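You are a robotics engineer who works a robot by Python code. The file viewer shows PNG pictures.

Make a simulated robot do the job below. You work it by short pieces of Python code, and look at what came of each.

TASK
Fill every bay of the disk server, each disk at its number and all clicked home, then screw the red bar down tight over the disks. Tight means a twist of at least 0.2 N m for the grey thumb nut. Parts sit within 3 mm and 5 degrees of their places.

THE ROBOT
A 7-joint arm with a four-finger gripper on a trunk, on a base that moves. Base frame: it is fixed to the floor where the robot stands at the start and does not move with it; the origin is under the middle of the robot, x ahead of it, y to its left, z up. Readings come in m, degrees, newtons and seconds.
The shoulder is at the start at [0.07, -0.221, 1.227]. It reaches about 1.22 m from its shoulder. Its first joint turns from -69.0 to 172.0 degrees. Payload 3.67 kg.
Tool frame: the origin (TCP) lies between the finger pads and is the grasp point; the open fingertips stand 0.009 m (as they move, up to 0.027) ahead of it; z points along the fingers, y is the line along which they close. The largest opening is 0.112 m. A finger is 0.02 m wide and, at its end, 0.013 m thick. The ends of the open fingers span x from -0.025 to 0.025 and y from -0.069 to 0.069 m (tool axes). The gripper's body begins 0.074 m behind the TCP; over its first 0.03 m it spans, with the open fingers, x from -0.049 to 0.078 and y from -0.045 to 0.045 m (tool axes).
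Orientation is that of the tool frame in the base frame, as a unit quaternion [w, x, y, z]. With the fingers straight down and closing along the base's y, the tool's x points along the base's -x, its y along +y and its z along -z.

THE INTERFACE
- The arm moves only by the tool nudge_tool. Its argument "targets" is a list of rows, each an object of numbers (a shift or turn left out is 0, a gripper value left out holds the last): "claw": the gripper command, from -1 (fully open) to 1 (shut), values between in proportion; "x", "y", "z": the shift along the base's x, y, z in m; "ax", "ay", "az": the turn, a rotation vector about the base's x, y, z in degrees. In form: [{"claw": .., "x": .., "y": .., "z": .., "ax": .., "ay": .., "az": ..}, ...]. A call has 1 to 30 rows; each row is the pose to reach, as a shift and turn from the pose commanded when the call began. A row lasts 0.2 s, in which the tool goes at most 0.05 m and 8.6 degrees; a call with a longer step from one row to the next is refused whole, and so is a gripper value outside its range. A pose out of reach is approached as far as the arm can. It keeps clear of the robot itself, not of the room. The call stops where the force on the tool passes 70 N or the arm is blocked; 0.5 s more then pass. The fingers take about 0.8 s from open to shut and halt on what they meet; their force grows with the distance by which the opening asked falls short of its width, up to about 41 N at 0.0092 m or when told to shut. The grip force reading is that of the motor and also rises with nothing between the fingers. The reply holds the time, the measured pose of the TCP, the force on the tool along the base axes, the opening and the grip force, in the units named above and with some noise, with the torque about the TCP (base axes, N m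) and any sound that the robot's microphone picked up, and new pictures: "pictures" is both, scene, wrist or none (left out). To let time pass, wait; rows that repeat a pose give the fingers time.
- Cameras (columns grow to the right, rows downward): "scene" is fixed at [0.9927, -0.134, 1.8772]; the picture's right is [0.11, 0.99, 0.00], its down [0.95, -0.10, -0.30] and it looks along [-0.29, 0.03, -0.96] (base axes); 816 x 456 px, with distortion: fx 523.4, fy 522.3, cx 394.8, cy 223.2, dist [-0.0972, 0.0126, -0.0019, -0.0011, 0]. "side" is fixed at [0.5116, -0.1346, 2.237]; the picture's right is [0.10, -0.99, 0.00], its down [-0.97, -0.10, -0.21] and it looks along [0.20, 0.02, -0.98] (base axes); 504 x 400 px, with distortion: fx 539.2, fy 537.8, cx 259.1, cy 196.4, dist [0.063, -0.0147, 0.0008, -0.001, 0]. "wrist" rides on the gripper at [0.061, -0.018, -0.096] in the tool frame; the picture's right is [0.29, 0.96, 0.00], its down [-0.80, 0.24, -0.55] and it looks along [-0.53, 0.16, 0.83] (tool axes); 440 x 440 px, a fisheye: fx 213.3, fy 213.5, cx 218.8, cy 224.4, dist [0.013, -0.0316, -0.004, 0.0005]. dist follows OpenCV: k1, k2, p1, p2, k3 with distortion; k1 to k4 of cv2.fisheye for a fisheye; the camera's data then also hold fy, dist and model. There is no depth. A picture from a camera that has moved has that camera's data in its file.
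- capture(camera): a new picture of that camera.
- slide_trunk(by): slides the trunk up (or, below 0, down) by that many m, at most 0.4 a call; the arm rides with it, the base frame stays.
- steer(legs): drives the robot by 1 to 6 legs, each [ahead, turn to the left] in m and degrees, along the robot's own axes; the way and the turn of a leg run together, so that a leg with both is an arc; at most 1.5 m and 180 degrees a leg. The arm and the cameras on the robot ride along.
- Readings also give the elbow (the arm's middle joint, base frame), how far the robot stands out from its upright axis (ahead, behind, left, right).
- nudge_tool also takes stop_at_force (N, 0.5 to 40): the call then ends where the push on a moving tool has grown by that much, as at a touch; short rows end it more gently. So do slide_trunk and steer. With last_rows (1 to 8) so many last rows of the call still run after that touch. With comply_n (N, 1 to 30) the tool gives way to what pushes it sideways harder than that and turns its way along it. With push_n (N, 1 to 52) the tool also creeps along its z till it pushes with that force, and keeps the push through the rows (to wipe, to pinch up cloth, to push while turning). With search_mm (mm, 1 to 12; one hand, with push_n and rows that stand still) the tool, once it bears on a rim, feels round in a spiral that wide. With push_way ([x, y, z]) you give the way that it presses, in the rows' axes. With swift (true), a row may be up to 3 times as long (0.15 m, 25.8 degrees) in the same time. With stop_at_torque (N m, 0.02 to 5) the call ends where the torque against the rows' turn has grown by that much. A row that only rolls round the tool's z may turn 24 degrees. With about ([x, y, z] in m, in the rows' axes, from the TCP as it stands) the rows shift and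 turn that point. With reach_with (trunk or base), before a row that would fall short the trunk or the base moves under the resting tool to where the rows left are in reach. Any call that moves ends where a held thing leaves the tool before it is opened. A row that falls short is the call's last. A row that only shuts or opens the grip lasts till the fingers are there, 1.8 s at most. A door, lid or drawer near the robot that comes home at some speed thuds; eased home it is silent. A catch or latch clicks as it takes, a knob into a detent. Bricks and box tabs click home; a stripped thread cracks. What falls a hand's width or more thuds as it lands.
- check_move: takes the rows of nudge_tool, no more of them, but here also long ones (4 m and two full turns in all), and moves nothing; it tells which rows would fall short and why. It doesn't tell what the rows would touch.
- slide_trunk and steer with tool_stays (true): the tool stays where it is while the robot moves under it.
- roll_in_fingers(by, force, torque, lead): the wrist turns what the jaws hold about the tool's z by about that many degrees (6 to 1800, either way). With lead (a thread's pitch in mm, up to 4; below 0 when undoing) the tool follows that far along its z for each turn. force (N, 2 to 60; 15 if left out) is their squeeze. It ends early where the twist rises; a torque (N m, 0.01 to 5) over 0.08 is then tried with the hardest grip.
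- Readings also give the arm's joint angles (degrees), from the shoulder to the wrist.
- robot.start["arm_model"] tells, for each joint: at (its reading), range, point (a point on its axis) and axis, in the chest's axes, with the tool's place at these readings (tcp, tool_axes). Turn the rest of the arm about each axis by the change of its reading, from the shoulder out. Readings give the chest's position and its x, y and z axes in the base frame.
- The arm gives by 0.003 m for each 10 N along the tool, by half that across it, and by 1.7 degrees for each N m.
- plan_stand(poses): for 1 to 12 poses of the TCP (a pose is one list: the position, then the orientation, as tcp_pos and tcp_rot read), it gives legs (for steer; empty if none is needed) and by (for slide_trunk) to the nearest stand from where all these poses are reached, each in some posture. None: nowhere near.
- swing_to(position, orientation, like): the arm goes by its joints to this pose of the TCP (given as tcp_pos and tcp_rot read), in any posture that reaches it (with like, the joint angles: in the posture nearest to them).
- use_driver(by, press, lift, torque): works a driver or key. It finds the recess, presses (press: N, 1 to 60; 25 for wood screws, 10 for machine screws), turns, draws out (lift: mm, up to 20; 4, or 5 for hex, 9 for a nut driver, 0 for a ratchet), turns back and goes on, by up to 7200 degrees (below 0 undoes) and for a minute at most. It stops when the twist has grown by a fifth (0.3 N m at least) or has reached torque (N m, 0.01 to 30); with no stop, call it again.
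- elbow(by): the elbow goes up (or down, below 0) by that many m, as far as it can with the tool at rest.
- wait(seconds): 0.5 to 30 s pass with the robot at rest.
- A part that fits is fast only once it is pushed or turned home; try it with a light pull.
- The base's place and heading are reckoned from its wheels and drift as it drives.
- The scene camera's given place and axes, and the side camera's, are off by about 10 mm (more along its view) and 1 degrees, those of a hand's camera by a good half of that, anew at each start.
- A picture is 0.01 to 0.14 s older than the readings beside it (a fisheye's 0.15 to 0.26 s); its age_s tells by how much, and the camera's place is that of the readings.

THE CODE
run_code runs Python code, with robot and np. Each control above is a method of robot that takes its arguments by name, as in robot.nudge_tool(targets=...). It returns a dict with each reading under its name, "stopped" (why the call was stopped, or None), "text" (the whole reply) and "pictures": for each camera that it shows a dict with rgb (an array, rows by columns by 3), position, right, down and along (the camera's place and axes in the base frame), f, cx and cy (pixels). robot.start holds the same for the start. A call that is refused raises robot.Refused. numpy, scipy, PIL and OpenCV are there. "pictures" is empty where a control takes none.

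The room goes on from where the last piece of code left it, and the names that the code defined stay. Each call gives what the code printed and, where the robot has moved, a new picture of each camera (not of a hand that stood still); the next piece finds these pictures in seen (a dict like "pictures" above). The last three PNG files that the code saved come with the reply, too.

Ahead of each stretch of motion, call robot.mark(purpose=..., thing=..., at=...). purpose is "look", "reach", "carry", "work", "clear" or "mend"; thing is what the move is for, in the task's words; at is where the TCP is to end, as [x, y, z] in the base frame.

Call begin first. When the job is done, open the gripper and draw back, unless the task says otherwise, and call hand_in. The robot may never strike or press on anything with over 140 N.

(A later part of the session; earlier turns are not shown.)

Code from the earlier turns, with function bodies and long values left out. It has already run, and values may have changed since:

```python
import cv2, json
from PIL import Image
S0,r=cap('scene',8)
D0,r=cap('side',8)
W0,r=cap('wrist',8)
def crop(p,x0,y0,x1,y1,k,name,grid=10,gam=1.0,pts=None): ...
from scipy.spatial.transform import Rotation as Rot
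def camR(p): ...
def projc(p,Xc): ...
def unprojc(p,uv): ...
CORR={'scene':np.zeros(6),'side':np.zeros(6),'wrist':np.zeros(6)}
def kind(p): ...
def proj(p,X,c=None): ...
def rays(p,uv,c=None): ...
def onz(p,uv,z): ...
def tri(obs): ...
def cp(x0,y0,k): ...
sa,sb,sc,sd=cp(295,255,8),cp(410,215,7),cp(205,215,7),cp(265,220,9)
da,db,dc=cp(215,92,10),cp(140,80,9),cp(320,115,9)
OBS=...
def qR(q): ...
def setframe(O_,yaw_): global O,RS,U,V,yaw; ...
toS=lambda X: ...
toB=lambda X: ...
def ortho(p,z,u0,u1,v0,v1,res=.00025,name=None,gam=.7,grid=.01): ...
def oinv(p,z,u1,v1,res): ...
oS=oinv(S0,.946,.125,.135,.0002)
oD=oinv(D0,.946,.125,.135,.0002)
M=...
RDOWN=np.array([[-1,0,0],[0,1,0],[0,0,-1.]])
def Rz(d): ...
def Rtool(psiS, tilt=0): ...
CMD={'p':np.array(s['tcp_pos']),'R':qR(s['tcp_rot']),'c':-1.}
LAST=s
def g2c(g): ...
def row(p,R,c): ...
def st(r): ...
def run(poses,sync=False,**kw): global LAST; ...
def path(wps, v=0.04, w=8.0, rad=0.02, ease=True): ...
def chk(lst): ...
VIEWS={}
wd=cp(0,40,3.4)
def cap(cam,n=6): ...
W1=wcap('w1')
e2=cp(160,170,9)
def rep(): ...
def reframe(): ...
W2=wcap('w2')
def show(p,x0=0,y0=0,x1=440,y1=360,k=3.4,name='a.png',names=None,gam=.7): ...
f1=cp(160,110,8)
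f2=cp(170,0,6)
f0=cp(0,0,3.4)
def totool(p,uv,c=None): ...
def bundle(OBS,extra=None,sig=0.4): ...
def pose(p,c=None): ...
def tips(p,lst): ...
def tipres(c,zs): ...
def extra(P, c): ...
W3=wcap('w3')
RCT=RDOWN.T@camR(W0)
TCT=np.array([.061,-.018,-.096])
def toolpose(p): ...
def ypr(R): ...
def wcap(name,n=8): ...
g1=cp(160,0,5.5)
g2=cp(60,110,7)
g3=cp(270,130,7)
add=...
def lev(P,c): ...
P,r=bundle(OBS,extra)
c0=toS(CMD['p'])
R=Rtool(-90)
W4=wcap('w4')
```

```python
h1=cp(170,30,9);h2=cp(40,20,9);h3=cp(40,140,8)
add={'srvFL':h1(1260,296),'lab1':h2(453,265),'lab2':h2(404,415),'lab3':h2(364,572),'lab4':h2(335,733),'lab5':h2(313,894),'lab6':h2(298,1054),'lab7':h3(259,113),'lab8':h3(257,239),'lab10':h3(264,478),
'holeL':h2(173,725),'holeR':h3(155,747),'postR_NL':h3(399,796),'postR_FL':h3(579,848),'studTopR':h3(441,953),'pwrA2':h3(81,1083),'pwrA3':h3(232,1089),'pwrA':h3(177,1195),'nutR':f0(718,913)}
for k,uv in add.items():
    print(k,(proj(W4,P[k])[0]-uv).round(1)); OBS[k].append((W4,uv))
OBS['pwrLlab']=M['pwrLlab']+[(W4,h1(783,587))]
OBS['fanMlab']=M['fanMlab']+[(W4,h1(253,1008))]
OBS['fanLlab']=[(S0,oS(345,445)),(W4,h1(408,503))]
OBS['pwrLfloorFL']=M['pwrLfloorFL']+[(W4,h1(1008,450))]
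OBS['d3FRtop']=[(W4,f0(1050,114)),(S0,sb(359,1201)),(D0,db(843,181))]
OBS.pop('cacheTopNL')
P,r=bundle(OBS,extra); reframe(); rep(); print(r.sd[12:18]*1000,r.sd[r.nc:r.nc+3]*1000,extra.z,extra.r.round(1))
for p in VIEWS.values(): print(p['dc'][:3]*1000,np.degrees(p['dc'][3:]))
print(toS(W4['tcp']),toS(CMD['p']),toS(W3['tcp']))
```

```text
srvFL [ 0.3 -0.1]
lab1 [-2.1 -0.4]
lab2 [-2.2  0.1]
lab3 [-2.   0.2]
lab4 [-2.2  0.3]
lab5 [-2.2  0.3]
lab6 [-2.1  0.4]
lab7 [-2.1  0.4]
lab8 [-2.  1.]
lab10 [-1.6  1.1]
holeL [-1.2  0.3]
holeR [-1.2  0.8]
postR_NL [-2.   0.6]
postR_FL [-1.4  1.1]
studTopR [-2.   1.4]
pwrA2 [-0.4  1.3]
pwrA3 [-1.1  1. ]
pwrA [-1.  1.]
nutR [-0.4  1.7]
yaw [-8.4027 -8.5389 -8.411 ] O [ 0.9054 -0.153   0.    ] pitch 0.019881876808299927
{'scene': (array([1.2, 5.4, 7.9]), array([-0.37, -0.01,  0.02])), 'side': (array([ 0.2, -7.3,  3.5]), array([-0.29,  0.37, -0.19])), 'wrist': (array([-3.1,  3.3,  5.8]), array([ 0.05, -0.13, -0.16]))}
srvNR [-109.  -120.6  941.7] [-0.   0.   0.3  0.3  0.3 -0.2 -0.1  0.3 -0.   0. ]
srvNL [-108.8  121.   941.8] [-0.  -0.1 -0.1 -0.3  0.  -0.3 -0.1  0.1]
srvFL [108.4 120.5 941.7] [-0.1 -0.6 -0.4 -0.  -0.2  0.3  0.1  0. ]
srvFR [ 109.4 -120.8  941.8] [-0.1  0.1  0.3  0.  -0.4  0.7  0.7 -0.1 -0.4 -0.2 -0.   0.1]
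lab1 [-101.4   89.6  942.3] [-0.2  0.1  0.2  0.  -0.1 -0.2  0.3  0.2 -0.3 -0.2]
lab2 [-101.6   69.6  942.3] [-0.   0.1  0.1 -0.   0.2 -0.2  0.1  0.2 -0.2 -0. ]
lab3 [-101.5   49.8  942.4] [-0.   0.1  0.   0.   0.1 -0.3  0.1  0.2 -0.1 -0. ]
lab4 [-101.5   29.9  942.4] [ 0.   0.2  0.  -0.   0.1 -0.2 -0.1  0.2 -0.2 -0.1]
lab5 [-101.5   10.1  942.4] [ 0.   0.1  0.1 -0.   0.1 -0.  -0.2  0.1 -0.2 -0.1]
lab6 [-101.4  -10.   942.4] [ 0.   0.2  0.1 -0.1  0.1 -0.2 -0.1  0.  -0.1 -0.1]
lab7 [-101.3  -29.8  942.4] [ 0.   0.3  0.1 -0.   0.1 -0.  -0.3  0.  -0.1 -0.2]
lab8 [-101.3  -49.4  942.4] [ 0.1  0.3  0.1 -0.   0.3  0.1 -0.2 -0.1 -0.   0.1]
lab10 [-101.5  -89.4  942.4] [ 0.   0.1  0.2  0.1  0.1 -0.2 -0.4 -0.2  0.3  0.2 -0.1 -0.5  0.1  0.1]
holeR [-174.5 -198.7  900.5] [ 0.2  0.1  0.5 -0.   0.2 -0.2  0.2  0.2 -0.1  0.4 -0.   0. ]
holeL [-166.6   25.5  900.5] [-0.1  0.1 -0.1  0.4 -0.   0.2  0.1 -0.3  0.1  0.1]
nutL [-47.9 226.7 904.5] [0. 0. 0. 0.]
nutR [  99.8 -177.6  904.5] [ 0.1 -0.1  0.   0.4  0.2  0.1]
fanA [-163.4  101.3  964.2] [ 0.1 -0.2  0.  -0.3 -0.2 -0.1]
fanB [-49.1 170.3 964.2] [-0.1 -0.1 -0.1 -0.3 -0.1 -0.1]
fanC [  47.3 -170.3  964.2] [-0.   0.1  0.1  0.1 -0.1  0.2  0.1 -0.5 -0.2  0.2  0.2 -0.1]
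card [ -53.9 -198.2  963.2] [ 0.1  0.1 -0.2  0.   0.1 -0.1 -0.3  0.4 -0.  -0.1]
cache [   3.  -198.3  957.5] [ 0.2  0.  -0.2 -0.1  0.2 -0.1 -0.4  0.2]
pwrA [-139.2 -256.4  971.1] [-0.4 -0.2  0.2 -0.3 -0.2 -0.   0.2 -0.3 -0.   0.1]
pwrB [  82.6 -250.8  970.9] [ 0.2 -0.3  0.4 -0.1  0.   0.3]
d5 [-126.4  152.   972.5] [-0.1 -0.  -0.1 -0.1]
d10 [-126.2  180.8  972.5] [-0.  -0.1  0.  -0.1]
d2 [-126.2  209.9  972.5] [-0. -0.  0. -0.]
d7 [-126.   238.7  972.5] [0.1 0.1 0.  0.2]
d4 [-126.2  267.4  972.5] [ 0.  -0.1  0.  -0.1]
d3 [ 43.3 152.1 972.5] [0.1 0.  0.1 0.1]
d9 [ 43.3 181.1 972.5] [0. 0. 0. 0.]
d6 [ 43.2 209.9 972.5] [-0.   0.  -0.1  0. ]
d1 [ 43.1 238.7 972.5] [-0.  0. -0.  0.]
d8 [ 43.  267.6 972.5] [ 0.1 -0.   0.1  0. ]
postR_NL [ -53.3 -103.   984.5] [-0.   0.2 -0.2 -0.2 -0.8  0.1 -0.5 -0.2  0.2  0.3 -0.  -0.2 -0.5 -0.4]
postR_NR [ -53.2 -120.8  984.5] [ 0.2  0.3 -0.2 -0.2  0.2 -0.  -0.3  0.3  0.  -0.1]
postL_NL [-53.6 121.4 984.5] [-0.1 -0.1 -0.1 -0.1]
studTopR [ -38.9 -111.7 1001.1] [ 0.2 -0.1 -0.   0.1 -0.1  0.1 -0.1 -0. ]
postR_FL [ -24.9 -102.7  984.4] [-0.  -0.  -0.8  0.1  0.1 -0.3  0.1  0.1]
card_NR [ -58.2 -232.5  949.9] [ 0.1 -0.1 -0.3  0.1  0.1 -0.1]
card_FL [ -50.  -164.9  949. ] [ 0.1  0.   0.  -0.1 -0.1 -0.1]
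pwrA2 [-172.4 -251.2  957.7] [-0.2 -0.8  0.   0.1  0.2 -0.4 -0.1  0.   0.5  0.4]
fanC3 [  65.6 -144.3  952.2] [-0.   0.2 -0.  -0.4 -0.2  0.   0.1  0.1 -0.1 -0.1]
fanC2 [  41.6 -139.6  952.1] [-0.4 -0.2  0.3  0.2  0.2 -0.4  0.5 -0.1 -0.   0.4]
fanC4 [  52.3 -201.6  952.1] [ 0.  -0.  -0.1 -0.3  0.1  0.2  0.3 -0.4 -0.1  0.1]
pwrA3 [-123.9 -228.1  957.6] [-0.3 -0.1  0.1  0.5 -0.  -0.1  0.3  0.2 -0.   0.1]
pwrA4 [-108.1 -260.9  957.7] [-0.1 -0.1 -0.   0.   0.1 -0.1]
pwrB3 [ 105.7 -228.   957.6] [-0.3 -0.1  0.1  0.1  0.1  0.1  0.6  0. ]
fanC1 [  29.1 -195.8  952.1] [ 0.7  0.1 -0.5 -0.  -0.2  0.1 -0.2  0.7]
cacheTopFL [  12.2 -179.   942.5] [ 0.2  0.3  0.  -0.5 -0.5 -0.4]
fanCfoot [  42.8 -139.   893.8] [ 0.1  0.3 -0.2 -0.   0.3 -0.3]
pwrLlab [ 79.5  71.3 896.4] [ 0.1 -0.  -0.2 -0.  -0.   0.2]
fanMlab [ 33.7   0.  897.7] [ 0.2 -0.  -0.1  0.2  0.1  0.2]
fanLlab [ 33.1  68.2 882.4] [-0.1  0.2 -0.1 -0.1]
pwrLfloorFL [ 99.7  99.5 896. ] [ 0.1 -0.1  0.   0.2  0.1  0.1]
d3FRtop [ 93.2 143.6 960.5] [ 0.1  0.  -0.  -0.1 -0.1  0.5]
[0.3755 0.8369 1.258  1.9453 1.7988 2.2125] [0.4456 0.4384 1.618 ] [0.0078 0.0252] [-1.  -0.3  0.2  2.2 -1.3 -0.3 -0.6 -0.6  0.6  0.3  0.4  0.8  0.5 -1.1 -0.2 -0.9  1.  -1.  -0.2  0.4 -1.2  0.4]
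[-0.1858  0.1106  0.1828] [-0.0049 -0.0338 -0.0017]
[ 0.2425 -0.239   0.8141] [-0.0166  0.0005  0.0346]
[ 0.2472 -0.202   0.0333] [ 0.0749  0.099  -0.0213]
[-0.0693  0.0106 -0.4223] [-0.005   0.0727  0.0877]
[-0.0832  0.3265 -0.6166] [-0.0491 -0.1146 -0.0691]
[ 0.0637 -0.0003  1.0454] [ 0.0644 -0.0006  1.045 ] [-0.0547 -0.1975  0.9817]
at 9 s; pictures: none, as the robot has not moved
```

```python
rim={'pwrL_FL':[(W4,h1(1095,428))],'x':0}
print(toS(tri([(W4,h1(1095,428)),(D0,oD(186,152))])[0]), toS(tri([(W4,h1(920,880)),(D0,oD(470,152))])[0]))
ims=[ortho(p,.921,.005,.115,-.11,.11,.00018,gam=.5) for p in (W4,S0,D0)]
Image.fromarray(np.vstack(ims[:2])).save('a.png')
Image.fromarray(np.vstack([ims[2],ortho(W1,.921,.005,.115,-.11,.11,.00018,gam=.5)])).save('b.png')
# held card: corners in the tool frame
def tplane(p,uv,ax,val):
    t,v=totool(p,uv,CORR['wrist']); v=v[0]; return (t+v*(val-t[ax])/v[ax])*1000
for nm,uv,z in [('top NL',h1(577,1023),.0325),('top FL',h1(692,1052),.0325),('bot NL',h1(551,905),.088),('bot FL',h1(612,914),.088)]: print(nm,tplane(W4,uv,2,z).round(1))
```

```text
[0.0987 0.0989 0.9344] [0.1004 0.0434 0.9267]
top NL [31.7 -3.8 32.5]
top FL [32.1  4.1 32.5]
bot NL [31.8 -2.7 88. ]
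bot FL [32.7  2.9 88. ]
at 9 s; pictures: a.png, b.png
```

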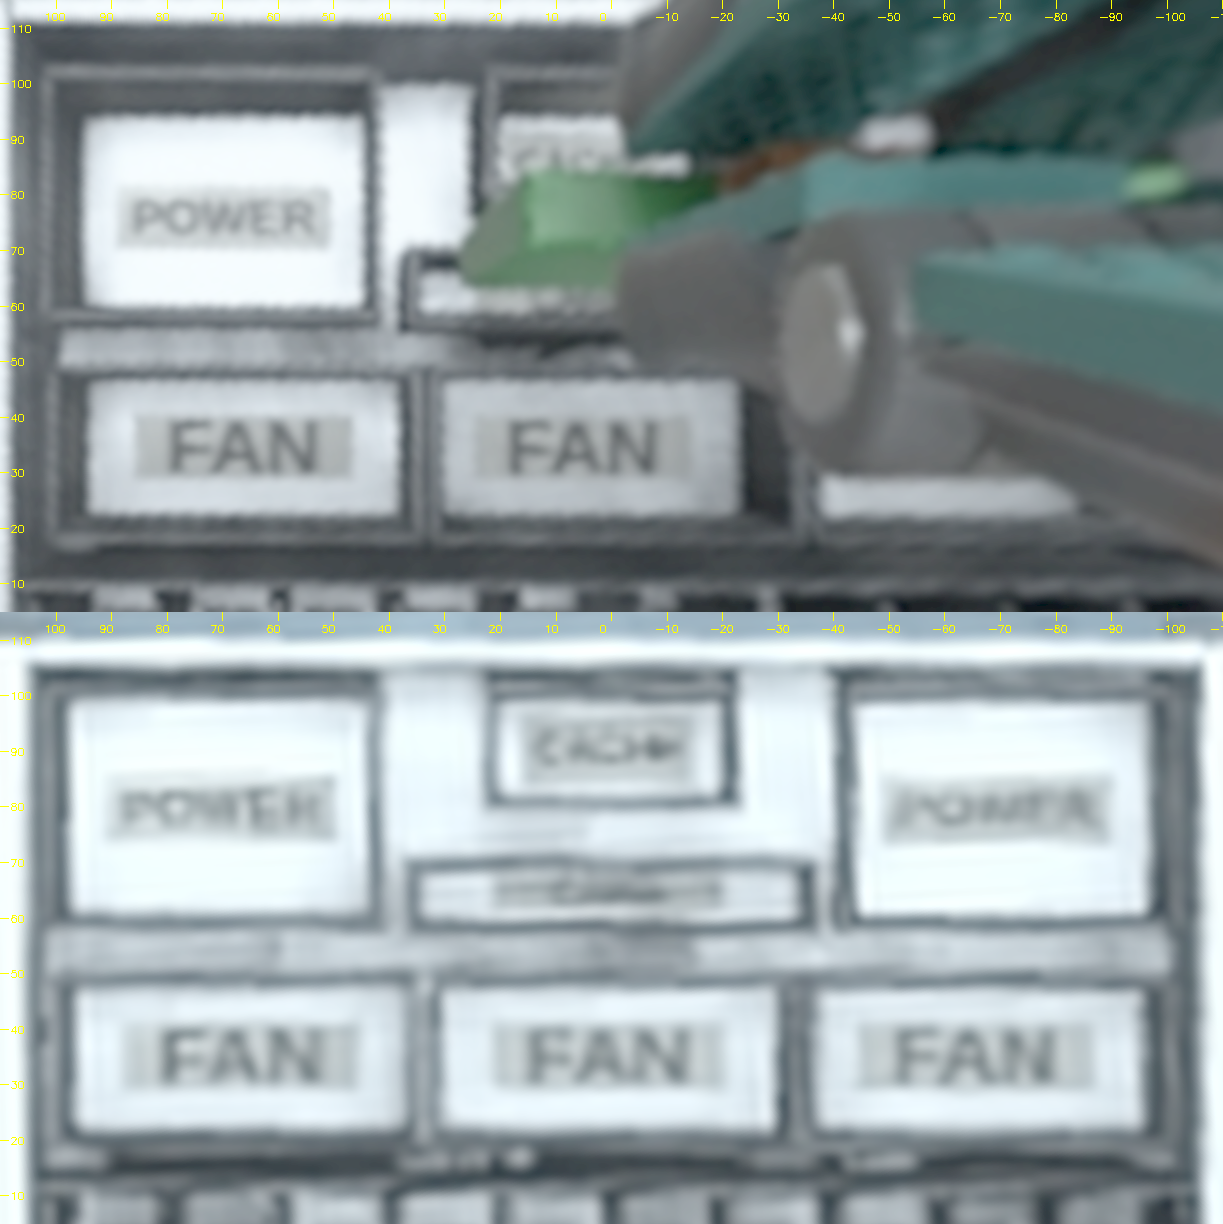

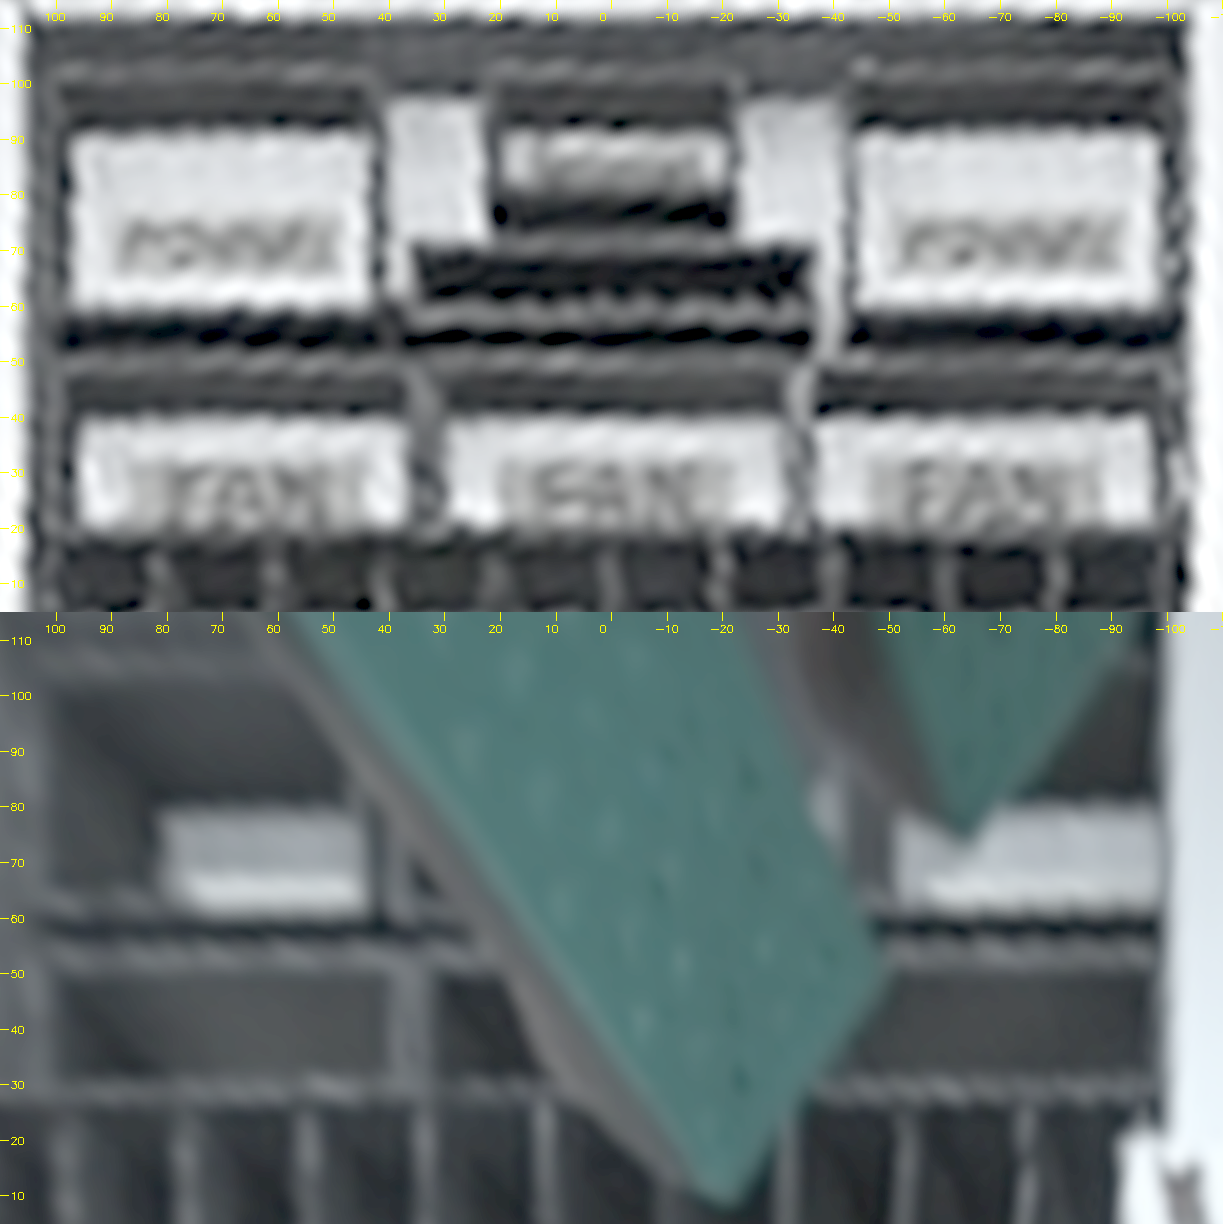

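```python
c=toS(CMD['p'])+[.0003,.0013,0]
run(path([(toB([c[0],c[1],1.016]),R,1)],v=.02))
robot.mark(purpose='work',thing='card',at=toB([c[0],c[1],.984]).tolist())
r=run([(toB([c[0],c[1],z]),R,1) for z in np.arange(1.011,.9755,-.005)],stop_at_force=22)
W5=wcap('w5'); show(W5,120,20,360,260,5)
```

```text
t=10.2 S [  64.9    0.9 1017.2] ypr [-89.9    0.32  -0.02] F [ 0.2  1.3 -0.2] M [-0.    0.02  0.  ] gap 0.0081 gf 40.9 stop None
   | joints allow a turn about the tool's z of: [90.0, -300.0]
t=12.1 S [ 64.3   2.3 987.1] ypr [-89.99  -0.48   0.04] F [-0.1  3.2 20.1] M [0.03 0.02 0.  ] gap 0.0081 gf 40.5 stop None
   | joints allow a turn about the tool's z of: [90.0, -300.0]
   | heard: snap
w5 tool at [ 64.    2.2 987.7] [-89.95  -0.27   0.07] cmd [ 64.7   0.7 976. ] [-89.95   0.    -0.  ]
at 12 s; pictures: scene, wrist, side, a.png
```

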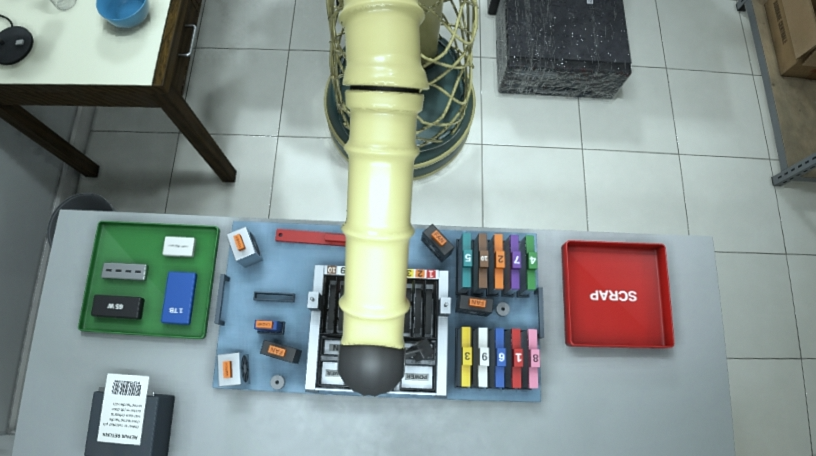

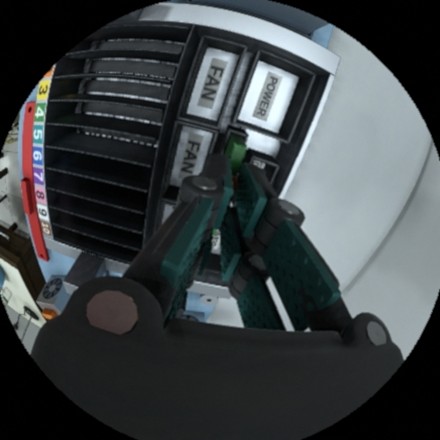

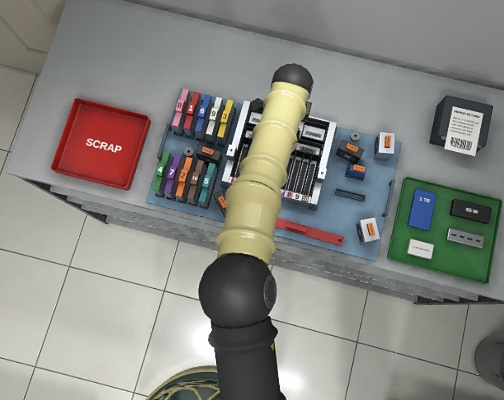

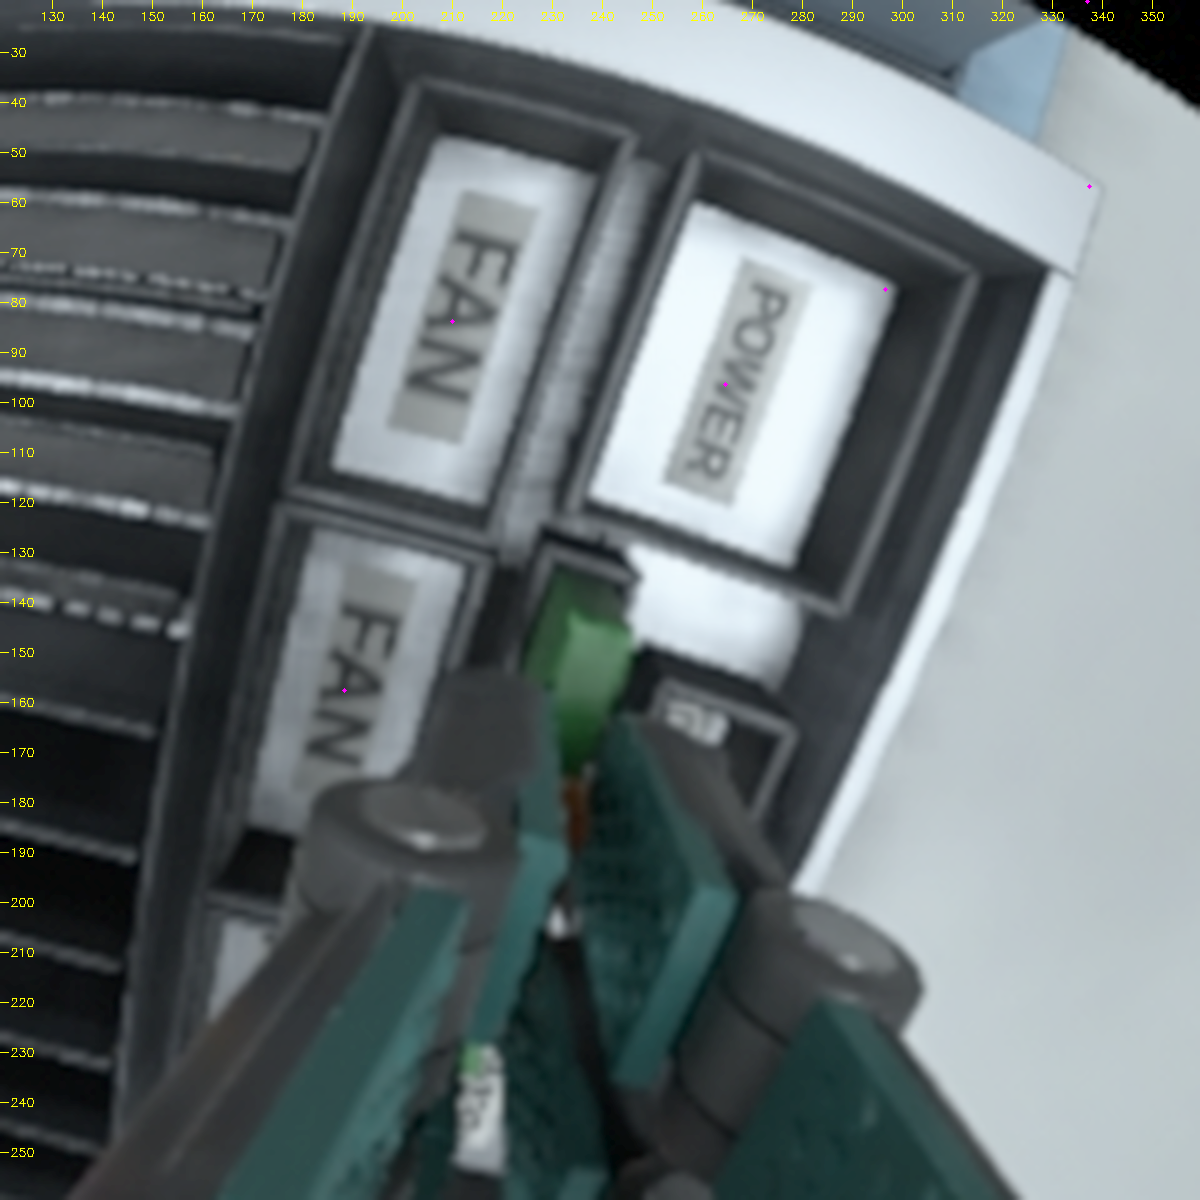

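```python
r=run([(toB([c[0],c[1],z]),R,1) for z in (.984,.9895,.9895)])
W6=wcap('w6',2)
```

```text
t=12.8 S [ 64.5   2.3 987.2] ypr [-89.99   0.    -0.  ] F [ 3.3  1.2 -4.1] M [ 0.04 -0.21  0.03] gap 0.0081 gf 40.5 stop None
   | joints allow a turn about the tool's z of: [90.0, -300.0]
w6 tool at [ 64.1   0.7 987.9] [-89.94   0.04  -0.01] cmd [ 64.7   0.7 989.5] [-89.95   0.    -0.  ]
at 13 s; pictures: scene, wrist, side
```

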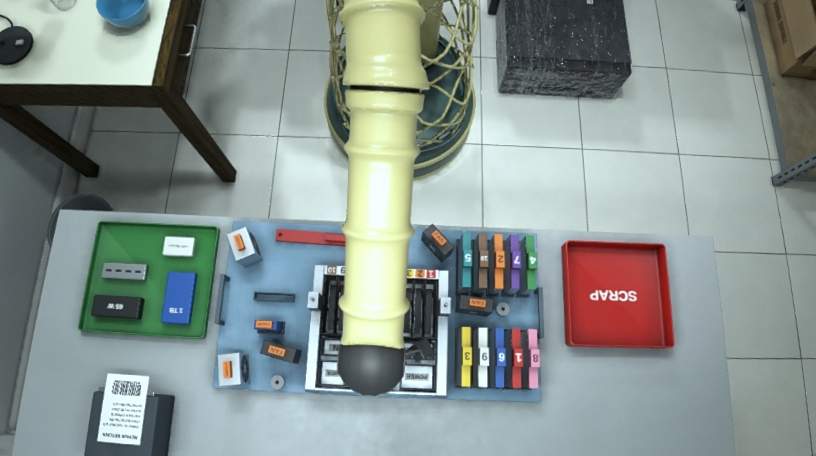

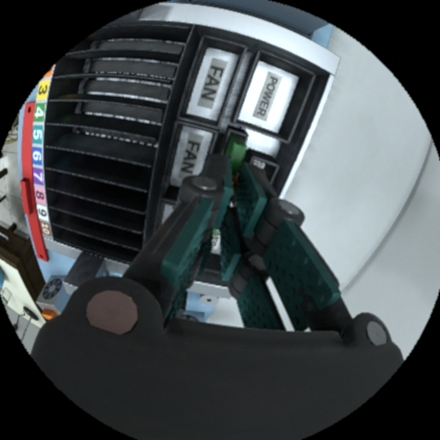

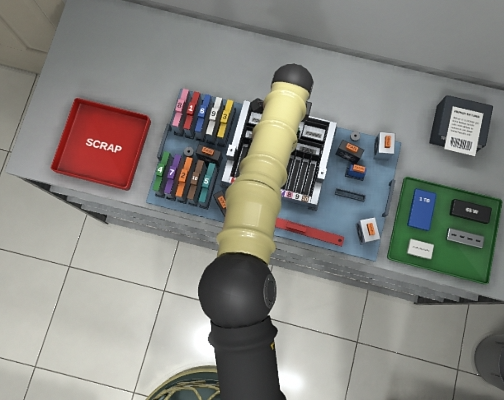

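```python
for p,uv in [(W4,h1(672,1201))]: print('tip',tplane(p,uv,1,.0045))
CMD['p']=CMD['p']+RS@np.array([-.0007,.0004,.0005])
c=toS(CMD['p'])
def B(u,v,z): return toB([u,v,z])
robot.mark(purpose='clear',thing='card',at=B(c[0],c[1],1.03).tolist())
run([(B(c[0],c[1],.9885),R,g2c(.022))]+path([(B(c[0],c[1],1.035),R,g2c(.026)),(B(.06,-.04,1.04),Rtool(-93),g2c(.026))],v=.035,ease=False)[0:])
g=np.array([.0472,-.1703,.982]); Rg=Rtool(-102.8)
robot.mark(purpose='reach',thing='fan',at=toB(g).tolist())
rows=path([(B(g[0],g[1],1.035),Rg,g2c(.026)),(B(g[0],g[1],1.005),Rg,g2c(.026))],v=.04,rad=.02)
run(rows)
W7=wcap('w7'); show(W7,120,20,360,260,5,names=['fanC','fanC1','fanC2','fanC3','fanC4','fanCfoot','cache','nutR','srvFR'])
```

```text
tip [24.0836  4.5    23.907 ]
t=14.1 S [  59.8  -40.3 1040.3] ypr [-92.91   0.01   0.16] F [-1.  -0.1 -0.6] M [-0.    0.01 -0.01] gap 0.0263 gf 0.0 stop None
   | joints allow a turn about the tool's z of: [90.0, -300.0]
t=15.8 S [  47.5 -170.5 1004.8] ypr [-102.9     0.01   -0.16] F [-0.3  0.9 -0.1] M [ 0.02 -0.04  0.  ] gap 0.0263 gf 0.1 stop None
   | joints allow a turn about the tool's z of: [100.0, -300.0]
w7 tool at [  45.7 -169.8 1005.9] [-102.74    0.05   -0.06] cmd [  47.2 -170.3 1005. ] [-102.8    0.    -0. ]
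at 16 s; pictures: scene, wrist, side, a.png
```

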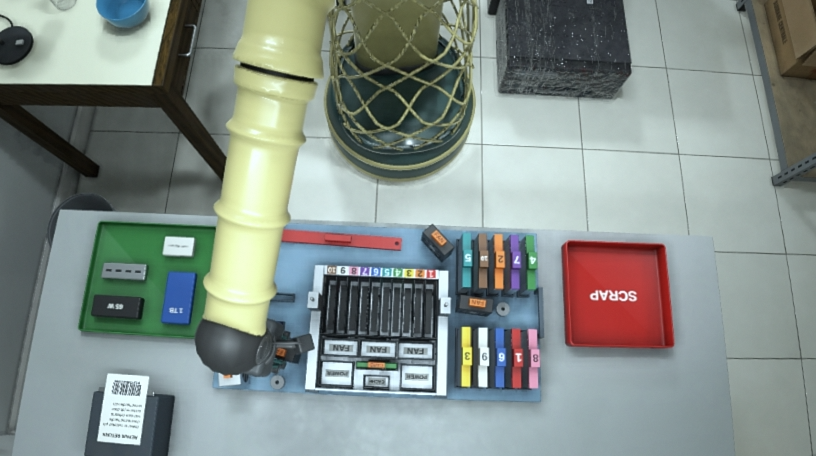

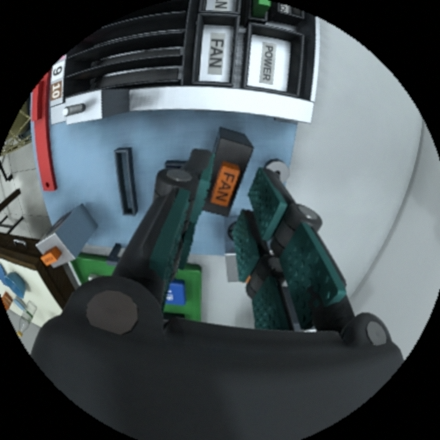

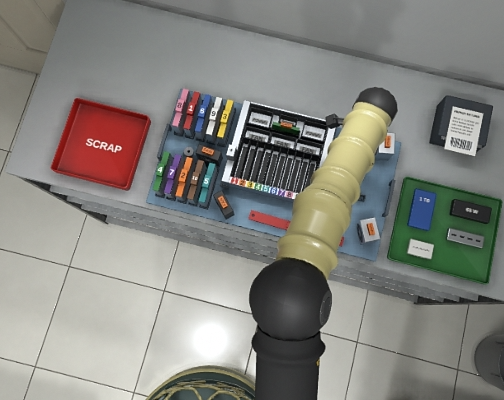

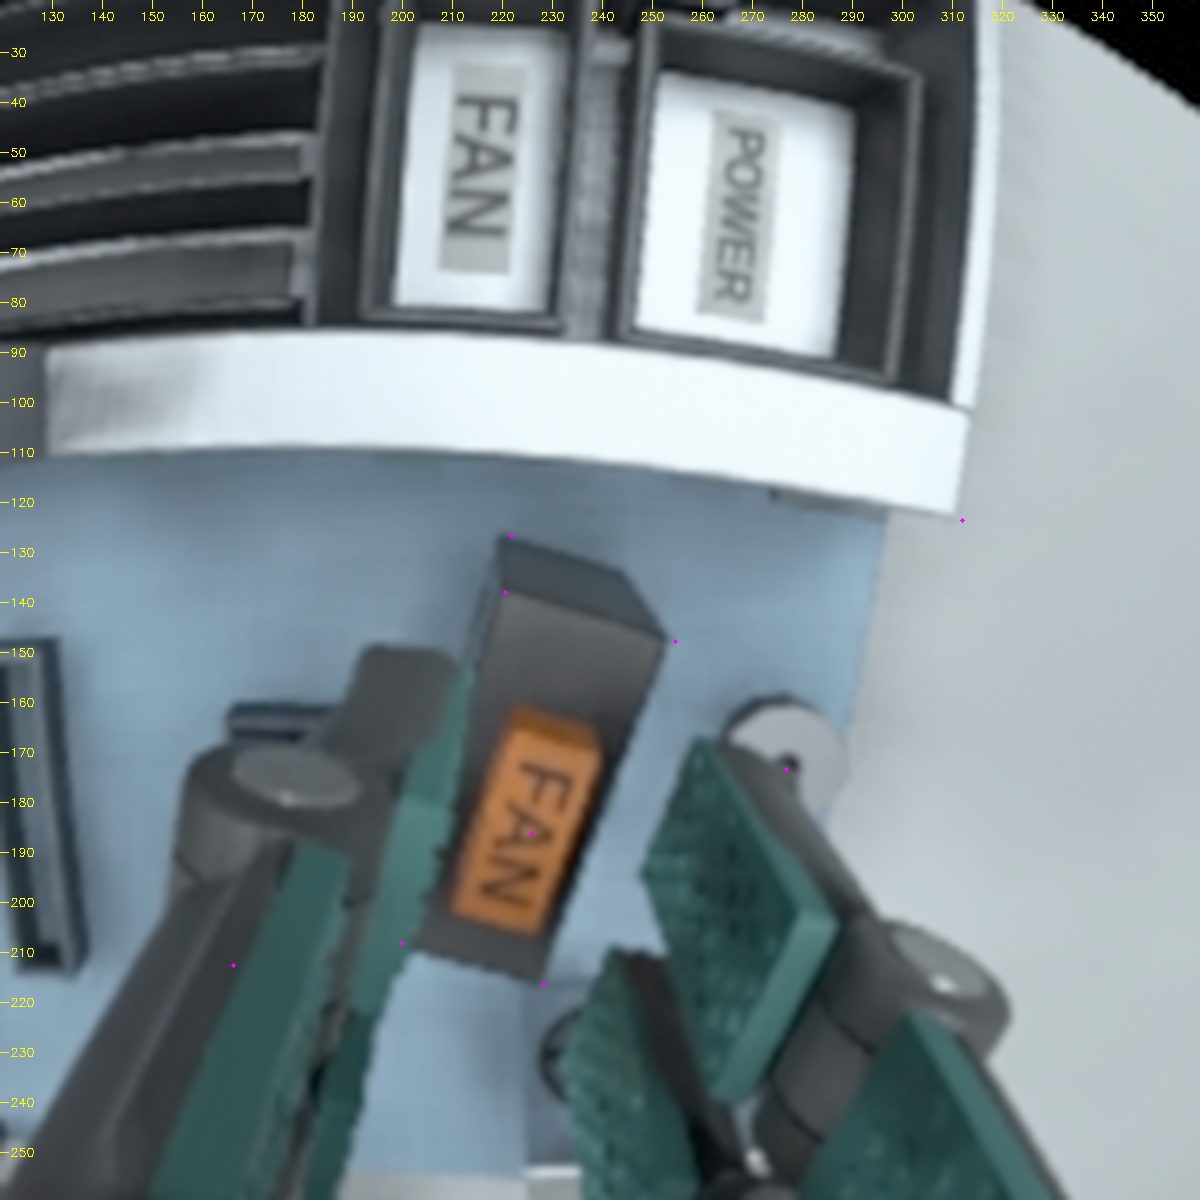

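```python
k5=cp(120,20,5)
for k,uv in {'fanC':k5(526,831),'fanC2':k5(504,592),'fanC3':k5(667,636),'fanC4':k5(541,983),'fanCfoot':k5(501,534),'srvFR':k5(955,516),'nutR':k5(787,766)}.items(): OBS[k].append((W7,uv))
OBS['pwrRlab']=M['pwrRlab']+[(W7,k5(739,215))]
OBS['fanRlab']=[(S0,oS(993,445)),(W7,k5(482,169)),(D0,oD(1012,522))]
for k,uv in {'srvFL':k5(1101,183),'pwrLlab':k5(736,381),'fanLlab':k5(463,317),'pwrLfloorFL':k5(897,286)}.items(): OBS[k].append((W5,uv))
OBS['rimPL_FL']=[(W4,h1(1095,428)),(W5,k5(973,274))]
OBS['rimPL_FR']=[(W4,h1(920,880)),(W5,k5(844,611))]
OBS['rimPL_NL']=[(W4,h1(718,280)),(W5,k5(697,153))]
OBS['rimFL_NL']=[(W4,h1(345,188)),(W5,k5(417,86))]
OBS['rimPR_FL']=[(W7,k5(916,75)),(W2,f2(1372,574))]
OBS['rimPR_NL']=[(W7,k5(650,23)),(W2,f2(1226,428))]
lev0=lev
def lev(P,c):
    r=list(lev0(P,c))
    for g in (['pwrLlab','pwrRlab','fanLlab','fanMlab','fanRlab'],['rimPL_FL','rimPL_FR','rimPL_NL','rimPR_FL','rimPR_NL']):
        z=np.array([P[n][2] for n in g]); r+=list((z-z.mean())/.0003)
    return np.array(r)
P,r=bundle(OBS,extra); reframe(); 
for k in P:
    if k.startswith(('rim','pwr','fan','srv','nut','cache','lab1','d8','d5')): print(k,(toS(P[k])*1000).round(1),np.abs(np.concatenate([proj(p,P[k])[0]-uv for p,uv in OBS[k]])).max().round(1))
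print(CORR['wrist'])
def truepose(p):
    t,Rc=pose(p); t0,R0_=pose(p,CORR['wrist']); D=Rc@R0_.T
    return t+D@(p['tcp']-t0),D@p['Rt']
for k,p in VIEWS.items():
    if 'dc' in p: t,Rt=truepose(p); print(k,(toS(t)*1000).round(1),ypr(Rt).round(2),'d',((t-p['tcp'])@RS*1000).round(1),'vs cmd',((t-p.get('cmd',t))@RS*1000).round(1))
```

```text
yaw [-8.4684 -8.5452 -8.4717] O [ 0.9057 -0.1527  0.    ] pitch 0.01990878850803723
srvNR [-109.1 -120.8  941.7] 0.3
srvNL [-108.8  121.   941.8] 0.3
srvFL [108.8 120.8 941.7] 0.5
srvFR [ 109.1 -121.   941.8] 0.7
lab1 [-101.4   89.7  942. ] 0.3
lab10 [-101.5  -89.6  942.2] 0.5
nutL [-47.8 226.8 905. ] 0.1
nutR [ 100.2 -177.5  905. ] 0.4
fanA [-163.5  101.3  964.1] 0.3
fanB [-49.  170.4 964.2] 0.3
fanC [  47.2 -170.5  964.2] 0.5
cache [   3.  -198.6  957.3] 0.4
pwrA [-139.3 -256.7  970.8] 0.4
pwrB [  82.6 -251.1  970.7] 0.4
d5 [-126.4  152.1  972.7] 0.1
d8 [ 43.2 267.7 972.7] 0.1
pwrA2 [-172.6 -251.5  957.5] 0.8
fanC3 [  65.3 -144.5  952.1] 0.4
fanC2 [  41.9 -140.   951.7] 0.6
fanC4 [  52.4 -202.   951.9] 0.4
pwrA3 [-124.  -228.4  957.4] 0.5
pwrA4 [-108.2 -261.2  957.5] 0.1
pwrB3 [ 105.8 -228.3  957.4] 0.6
fanC1 [  29.2 -196.1  951.9] 0.7
cacheTopFL [  12.1 -179.2  942.4] 0.5
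fanCfoot [  41.7 -139.2  895.5] 0.3
pwrLlab [ 79.5  71.3 898.4] 0.2
fanMlab [ 33.9   0.1 898.4] 0.2
fanLlab [ 34.2  67.5 898.4] 0.3
pwrLfloorFL [ 99.8  99.4 897.4] 0.2
pwrRlab [ 79.1 -72.2 898.4] 0.1
fanRlab [ 33.5 -68.7 898.4] 0.8
rimPL_FL [100.9 100.3 927. ] 0.1
rimPL_FR [100.8  43.  927. ] 0.5
rimPL_NL [ 58.2 100.3 927. ] 0.2
rimFL_NL [ 17.6 101.7 916.1] 0.4
rimPR_FL [100.7 -43.3 927. ] 0.3
rimPR_NL [ 57.6 -43.5 927. ] 1.2
[-0.0029  0.0033  0.0057  0.0006 -0.0029 -0.0017]
w1 [-110.3 -150.  1090. ] [-35.01   0.09  -0.27] d [ 0.1 -0.2 -0.1] vs cmd [0. 0. 0.]
w2 [ -51.9 -196.  1020. ] [-89.81  -0.03  -0.02] d [ 0.3 -0.1 -0.9] vs cmd [0. 0. 0.]
w0 [-243.9 -103.3 1196.3] [8.59 0.11 0.06] d [-0.5  0.4 -0.2] vs cmd [0. 0. 0.]
w3 [ -54.8 -197.5  982. ] [-89.91   0.02  -0.03] d [-0.   0.4  0.2] vs cmd [0. 0. 0.]
w4 [  63.5   -0.5 1046.4] [-89.84   0.27  -0.06] d [-0.   0.1  0.9] vs cmd [-0.7  0.4  1.4]
w5 [ 63.    1.5 987.6] [-89.91  -0.13  -0.03] d [-0.7 -0.5 -0.1] vs cmd [-1.5  1.1 11.6]
w7 [  46.2 -170.3 1006. ] [-102.76   -0.06   -0.07] d [ 0.5 -0.1  0.2] vs cmd [-0.9  0.3  1. ]
at 16 s; pictures: none, as the robot has not moved
```

```python
CMD['p']=CMD['p']+RS@np.array([-.0008,.0003,.001])
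g=np.array([.0472,-.1706,.980])
run(path([(toB(g),Rg,g2c(.026))],v=.015)+[(toB(g),Rg,1)])
W8=wcap('w8',4)
robot.mark(purpose='carry',thing='fan',at=B(.0339,-.0677,.986).tolist())
run(path([(B(g[0],g[1],1.048),Rg,1),(B(.0339,-.0677,1.05),R,1),(B(.0339,-.0677,1.018),R,1)],v=.035,rad=.015))
W9=wcap('w9')
def box(p,cen,psi,L,Wd,z0,z1):
    Rb=Rz(psi); pts=[]
    for z in (z0,z1):
        for a,b in ((1,1),(1,-1),(-1,-1),(-1,1)): pts.append(toB(np.array([cen[0],cen[1],z])+Rb@[a*Wd/2,b*L/2,0]))
    return proj(p,np.array(pts))
t=toS(W9['tcp'])
crop(W9,140,30,340,260,5.5,'a.png',gam=.55,pts=np.vstack([box(W9,t,0,.058,.0242,t[2]-.0855,t[2]-.028),box(W9,(.0339,-.0677),0,.065,.031,.922,.922)]))
```

```text
t=17.3 S [  48.9 -170.8  980.9] ypr [-102.85    0.     -0.  ] F [ 1.4 -0.1  3.6] M [ 0.05 -0.08  0.03] gap 0.012 gf 40.5 stop None
   | joints allow a turn about the tool's z of: [100.0, -310.0]
w8 tool at [  48.1 -169.1  981.1] [-102.68   -0.03    0.05] cmd [  47.2 -170.6  980. ] [-102.76    0.     -0.  ]
t=19.1 S [  36.8  -66.8 1016.8] ypr [-90.26   0.4   -0.11] F [ 0.5 -0.7 -1.8] M [-0.01 -0.03  0.04] gap 0.012 gf 40.8 stop None
   | joints allow a turn about the tool's z of: [100.0, -300.0]
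w9 tool at [  35.6  -67.8 1016.6] [-90.17   0.43  -0.1 ] cmd [  33.9  -67.7 1018. ] [-89.91   0.    -0.  ]
at 19 s; pictures: scene, wrist, side, a.png
```

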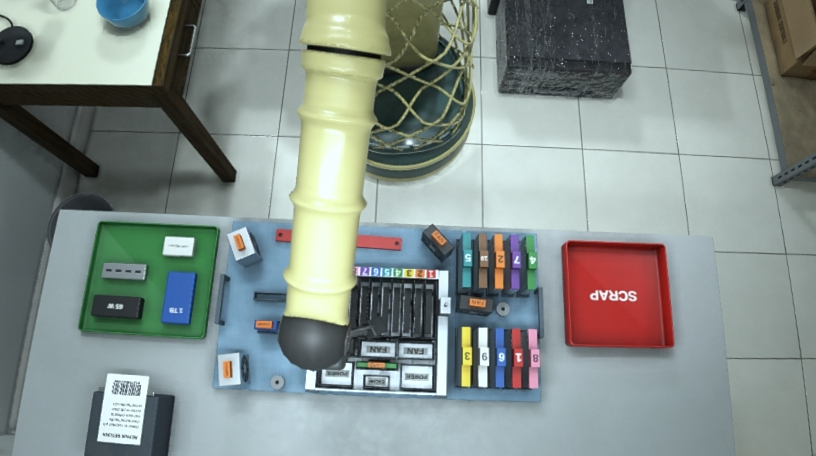

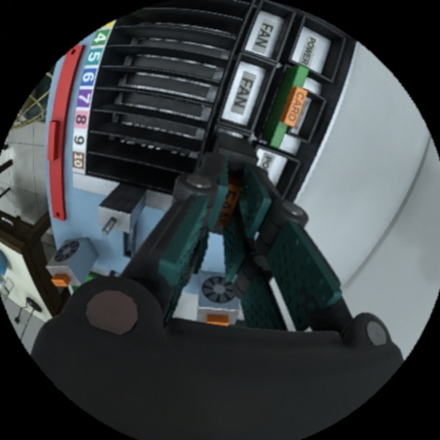

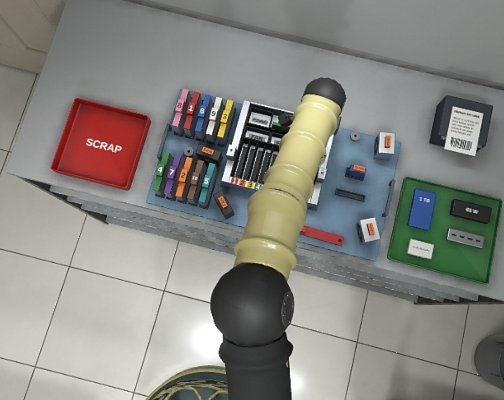

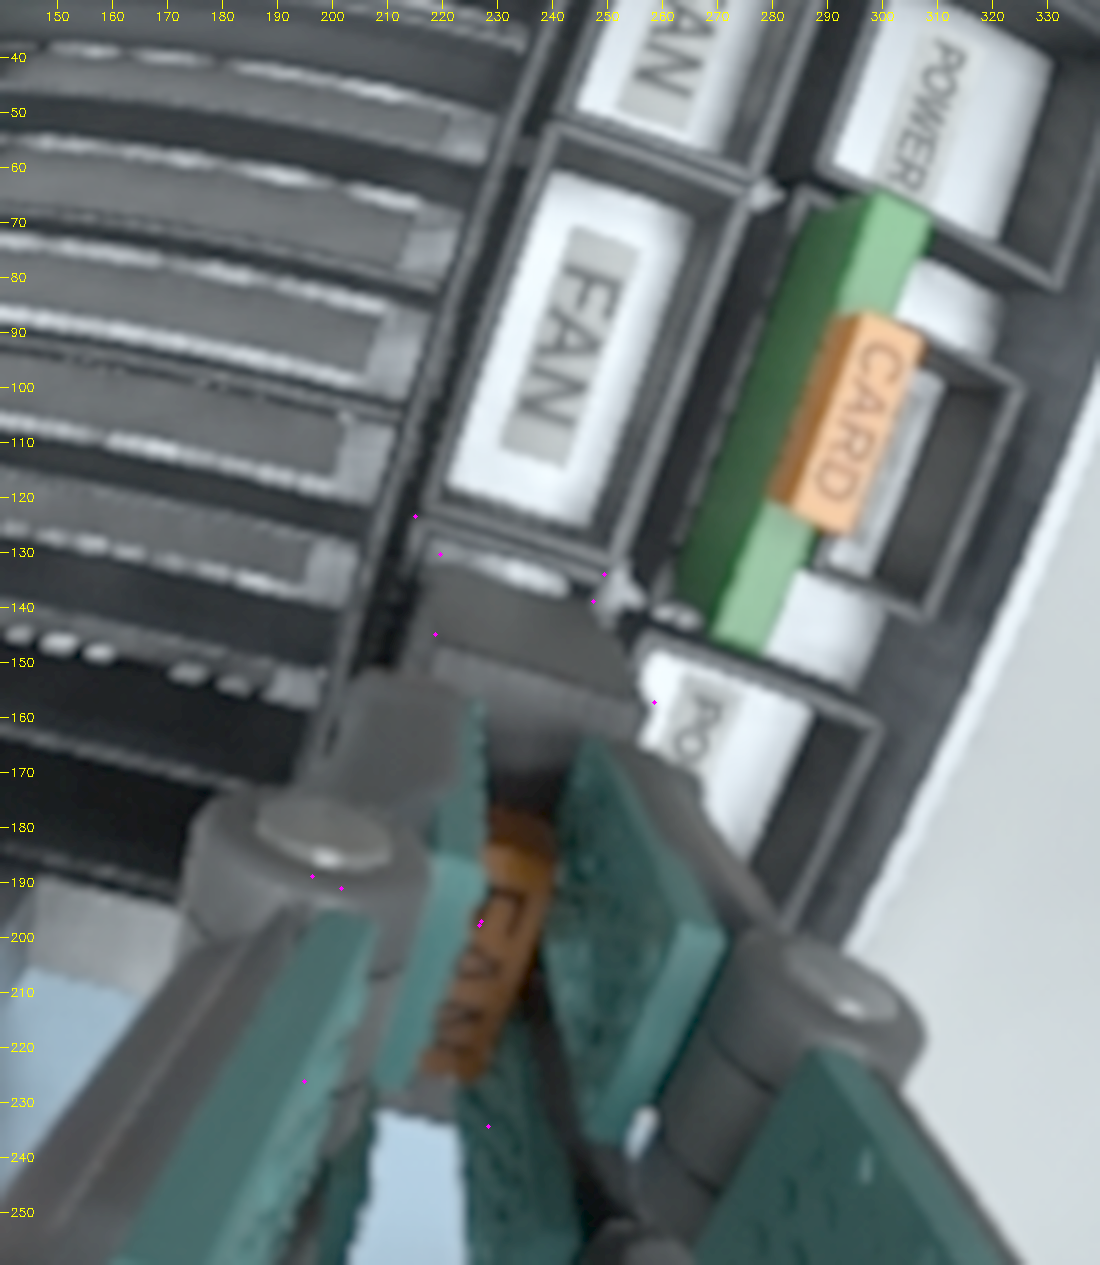

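```python
PATCH={'lab14':(.9421,-.108,-.095,.02,.10,W4),'lab57':(.9421,-.108,-.095,-.04,.02,W1),'lab810':(.9421,-.108,-.095,-.10,-.04,W1),
'fanM':(.8984,.026,.042,-.022,.024,W4),'fanL':(.8984,.026,.042,.044,.091,W5),'pwrL':(.8984,.072,.087,.049,.094,W5),'pwrR':(.8984,.072,.087,-.094,-.049,W7),'fanR':(.8984,.026,.042,-.091,-.044,W7)}
def pshift(p,name,m=.004,res=.0002):
    z,u0,u1,v0,v1,ref=PATCH[name]
    a=ortho(ref,z,u0,u1,v0,v1,res,gam=1,grid=0).astype(np.float32); b=ortho(p,z,u0-m,u1+m,v0-m,v1+m,res,gam=1,grid=0).astype(np.float32)
    M_=cv2.matchTemplate(cv2.GaussianBlur(b,(0,0),3),cv2.GaussianBlur(a,(0,0),3),cv2.TM_CCOEFF_NORMED); _,sc_,_,(x,y)=cv2.minMaxLoc(M_)
    return np.array([y*res-m,x*res-m]),sc_   # correction to add to the camera's place (u,v)
def where(p,verbose=True):
    ds=[]
    for n in PATCH:
        d,sc_=pshift(p,n)
        if sc_>.8 and np.abs(d).max()<.0035:
            ds.append(d)
            if verbose: print('  ',n,(d*1000).round(1),round(sc_,2))
    return np.median(ds,0) if ds else np.zeros(2)
print(where(W9))
k9=cp(140,30,5.5)
for nm,uv in [('NL',k9(432,648)),('FL',k9(648,716)),('far end',k9(430,1115))]: print(nm,tplane(W9,uv,2,.029).round(1))
W9b=wcap('w9b',2)
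```

```text
lab57 [-1.2  0.6] 0.96
   lab810 [-1.2  0.2] 0.97
   fanM [-0.8  0.2] 0.97
   fanL [-1.   0.8] 0.91
[-0.0011  0.0004]
NL [ 27.3 -11.9  29. ]
FL [27.2 12.4 29. ]
far end [-30.    4.9  29. ]
w9b tool at [  35.6  -67.8 1016.6] [-90.17   0.43  -0.1 ] cmd [  33.9  -67.7 1018. ] [-89.91   0.    -0.  ]
at 19 s; pictures: none, as the robot has not moved
```

```python
def press(du,dv,zend,F=22,step=.006):
    c=toS(CMD['p']); R_=CMD['R']; n=int(np.ceil((c[2]-zend)/step)); cl=CMD['c']
    r=run([(B(c[0]+du,c[1]+dv,z),R_,cl) for z in np.linspace(c[2],zend,n+1)[1:]],stop_at_force=F)
    return r
def tnow():
    p=robot.capture(camera='wrist')['pictures']['wrist']; t,Rt=toolpose(p); return toS(t),Rt
def pull(zhome,dz=.002):
    c=toS(CMD['p']); r=run([(B(c[0],c[1],z),CMD['R'],CMD['c']) for z in ((c[2]+zhome)/2+.002,zhome+dz,zhome+dz)])
    t,_=tnow(); print('after pull',(t*1000).round(1)); return r
robot.mark(purpose='work',thing='fan',at=B(.0339,-.067,.986).tolist())
r=press(0,.0008,.977)
t,_=tnow(); print(t*1000)
if 'snap' in r['text']: pull(t[2],.003)
```

```text
t=21.0 S [ 34.2 -66.1 984.7] ypr [-90.27  -0.09  -0.08] F [-2.2  0.7 17.5] M [-0.06  0.24  0.02] gap 0.012 gf 40.5 stop None
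   | joints allow a turn about the tool's z of: [100.0, -300.0]
   | heard: snap
[ 33.4864 -65.605  987.3601]
t=21.7 S [ 34.5 -66.1 984.8] ypr [-90.1    0.07  -0.09] F [-1.7  0.8 -7.8] M [0.01 0.06 0.02] gap 0.012 gf 40.9 stop None
   | joints allow a turn about the tool's z of: [100.0, -300.0]
after pull [ 34.7 -66.5 984.9]
at 22 s; pictures: scene, wrist, side
```

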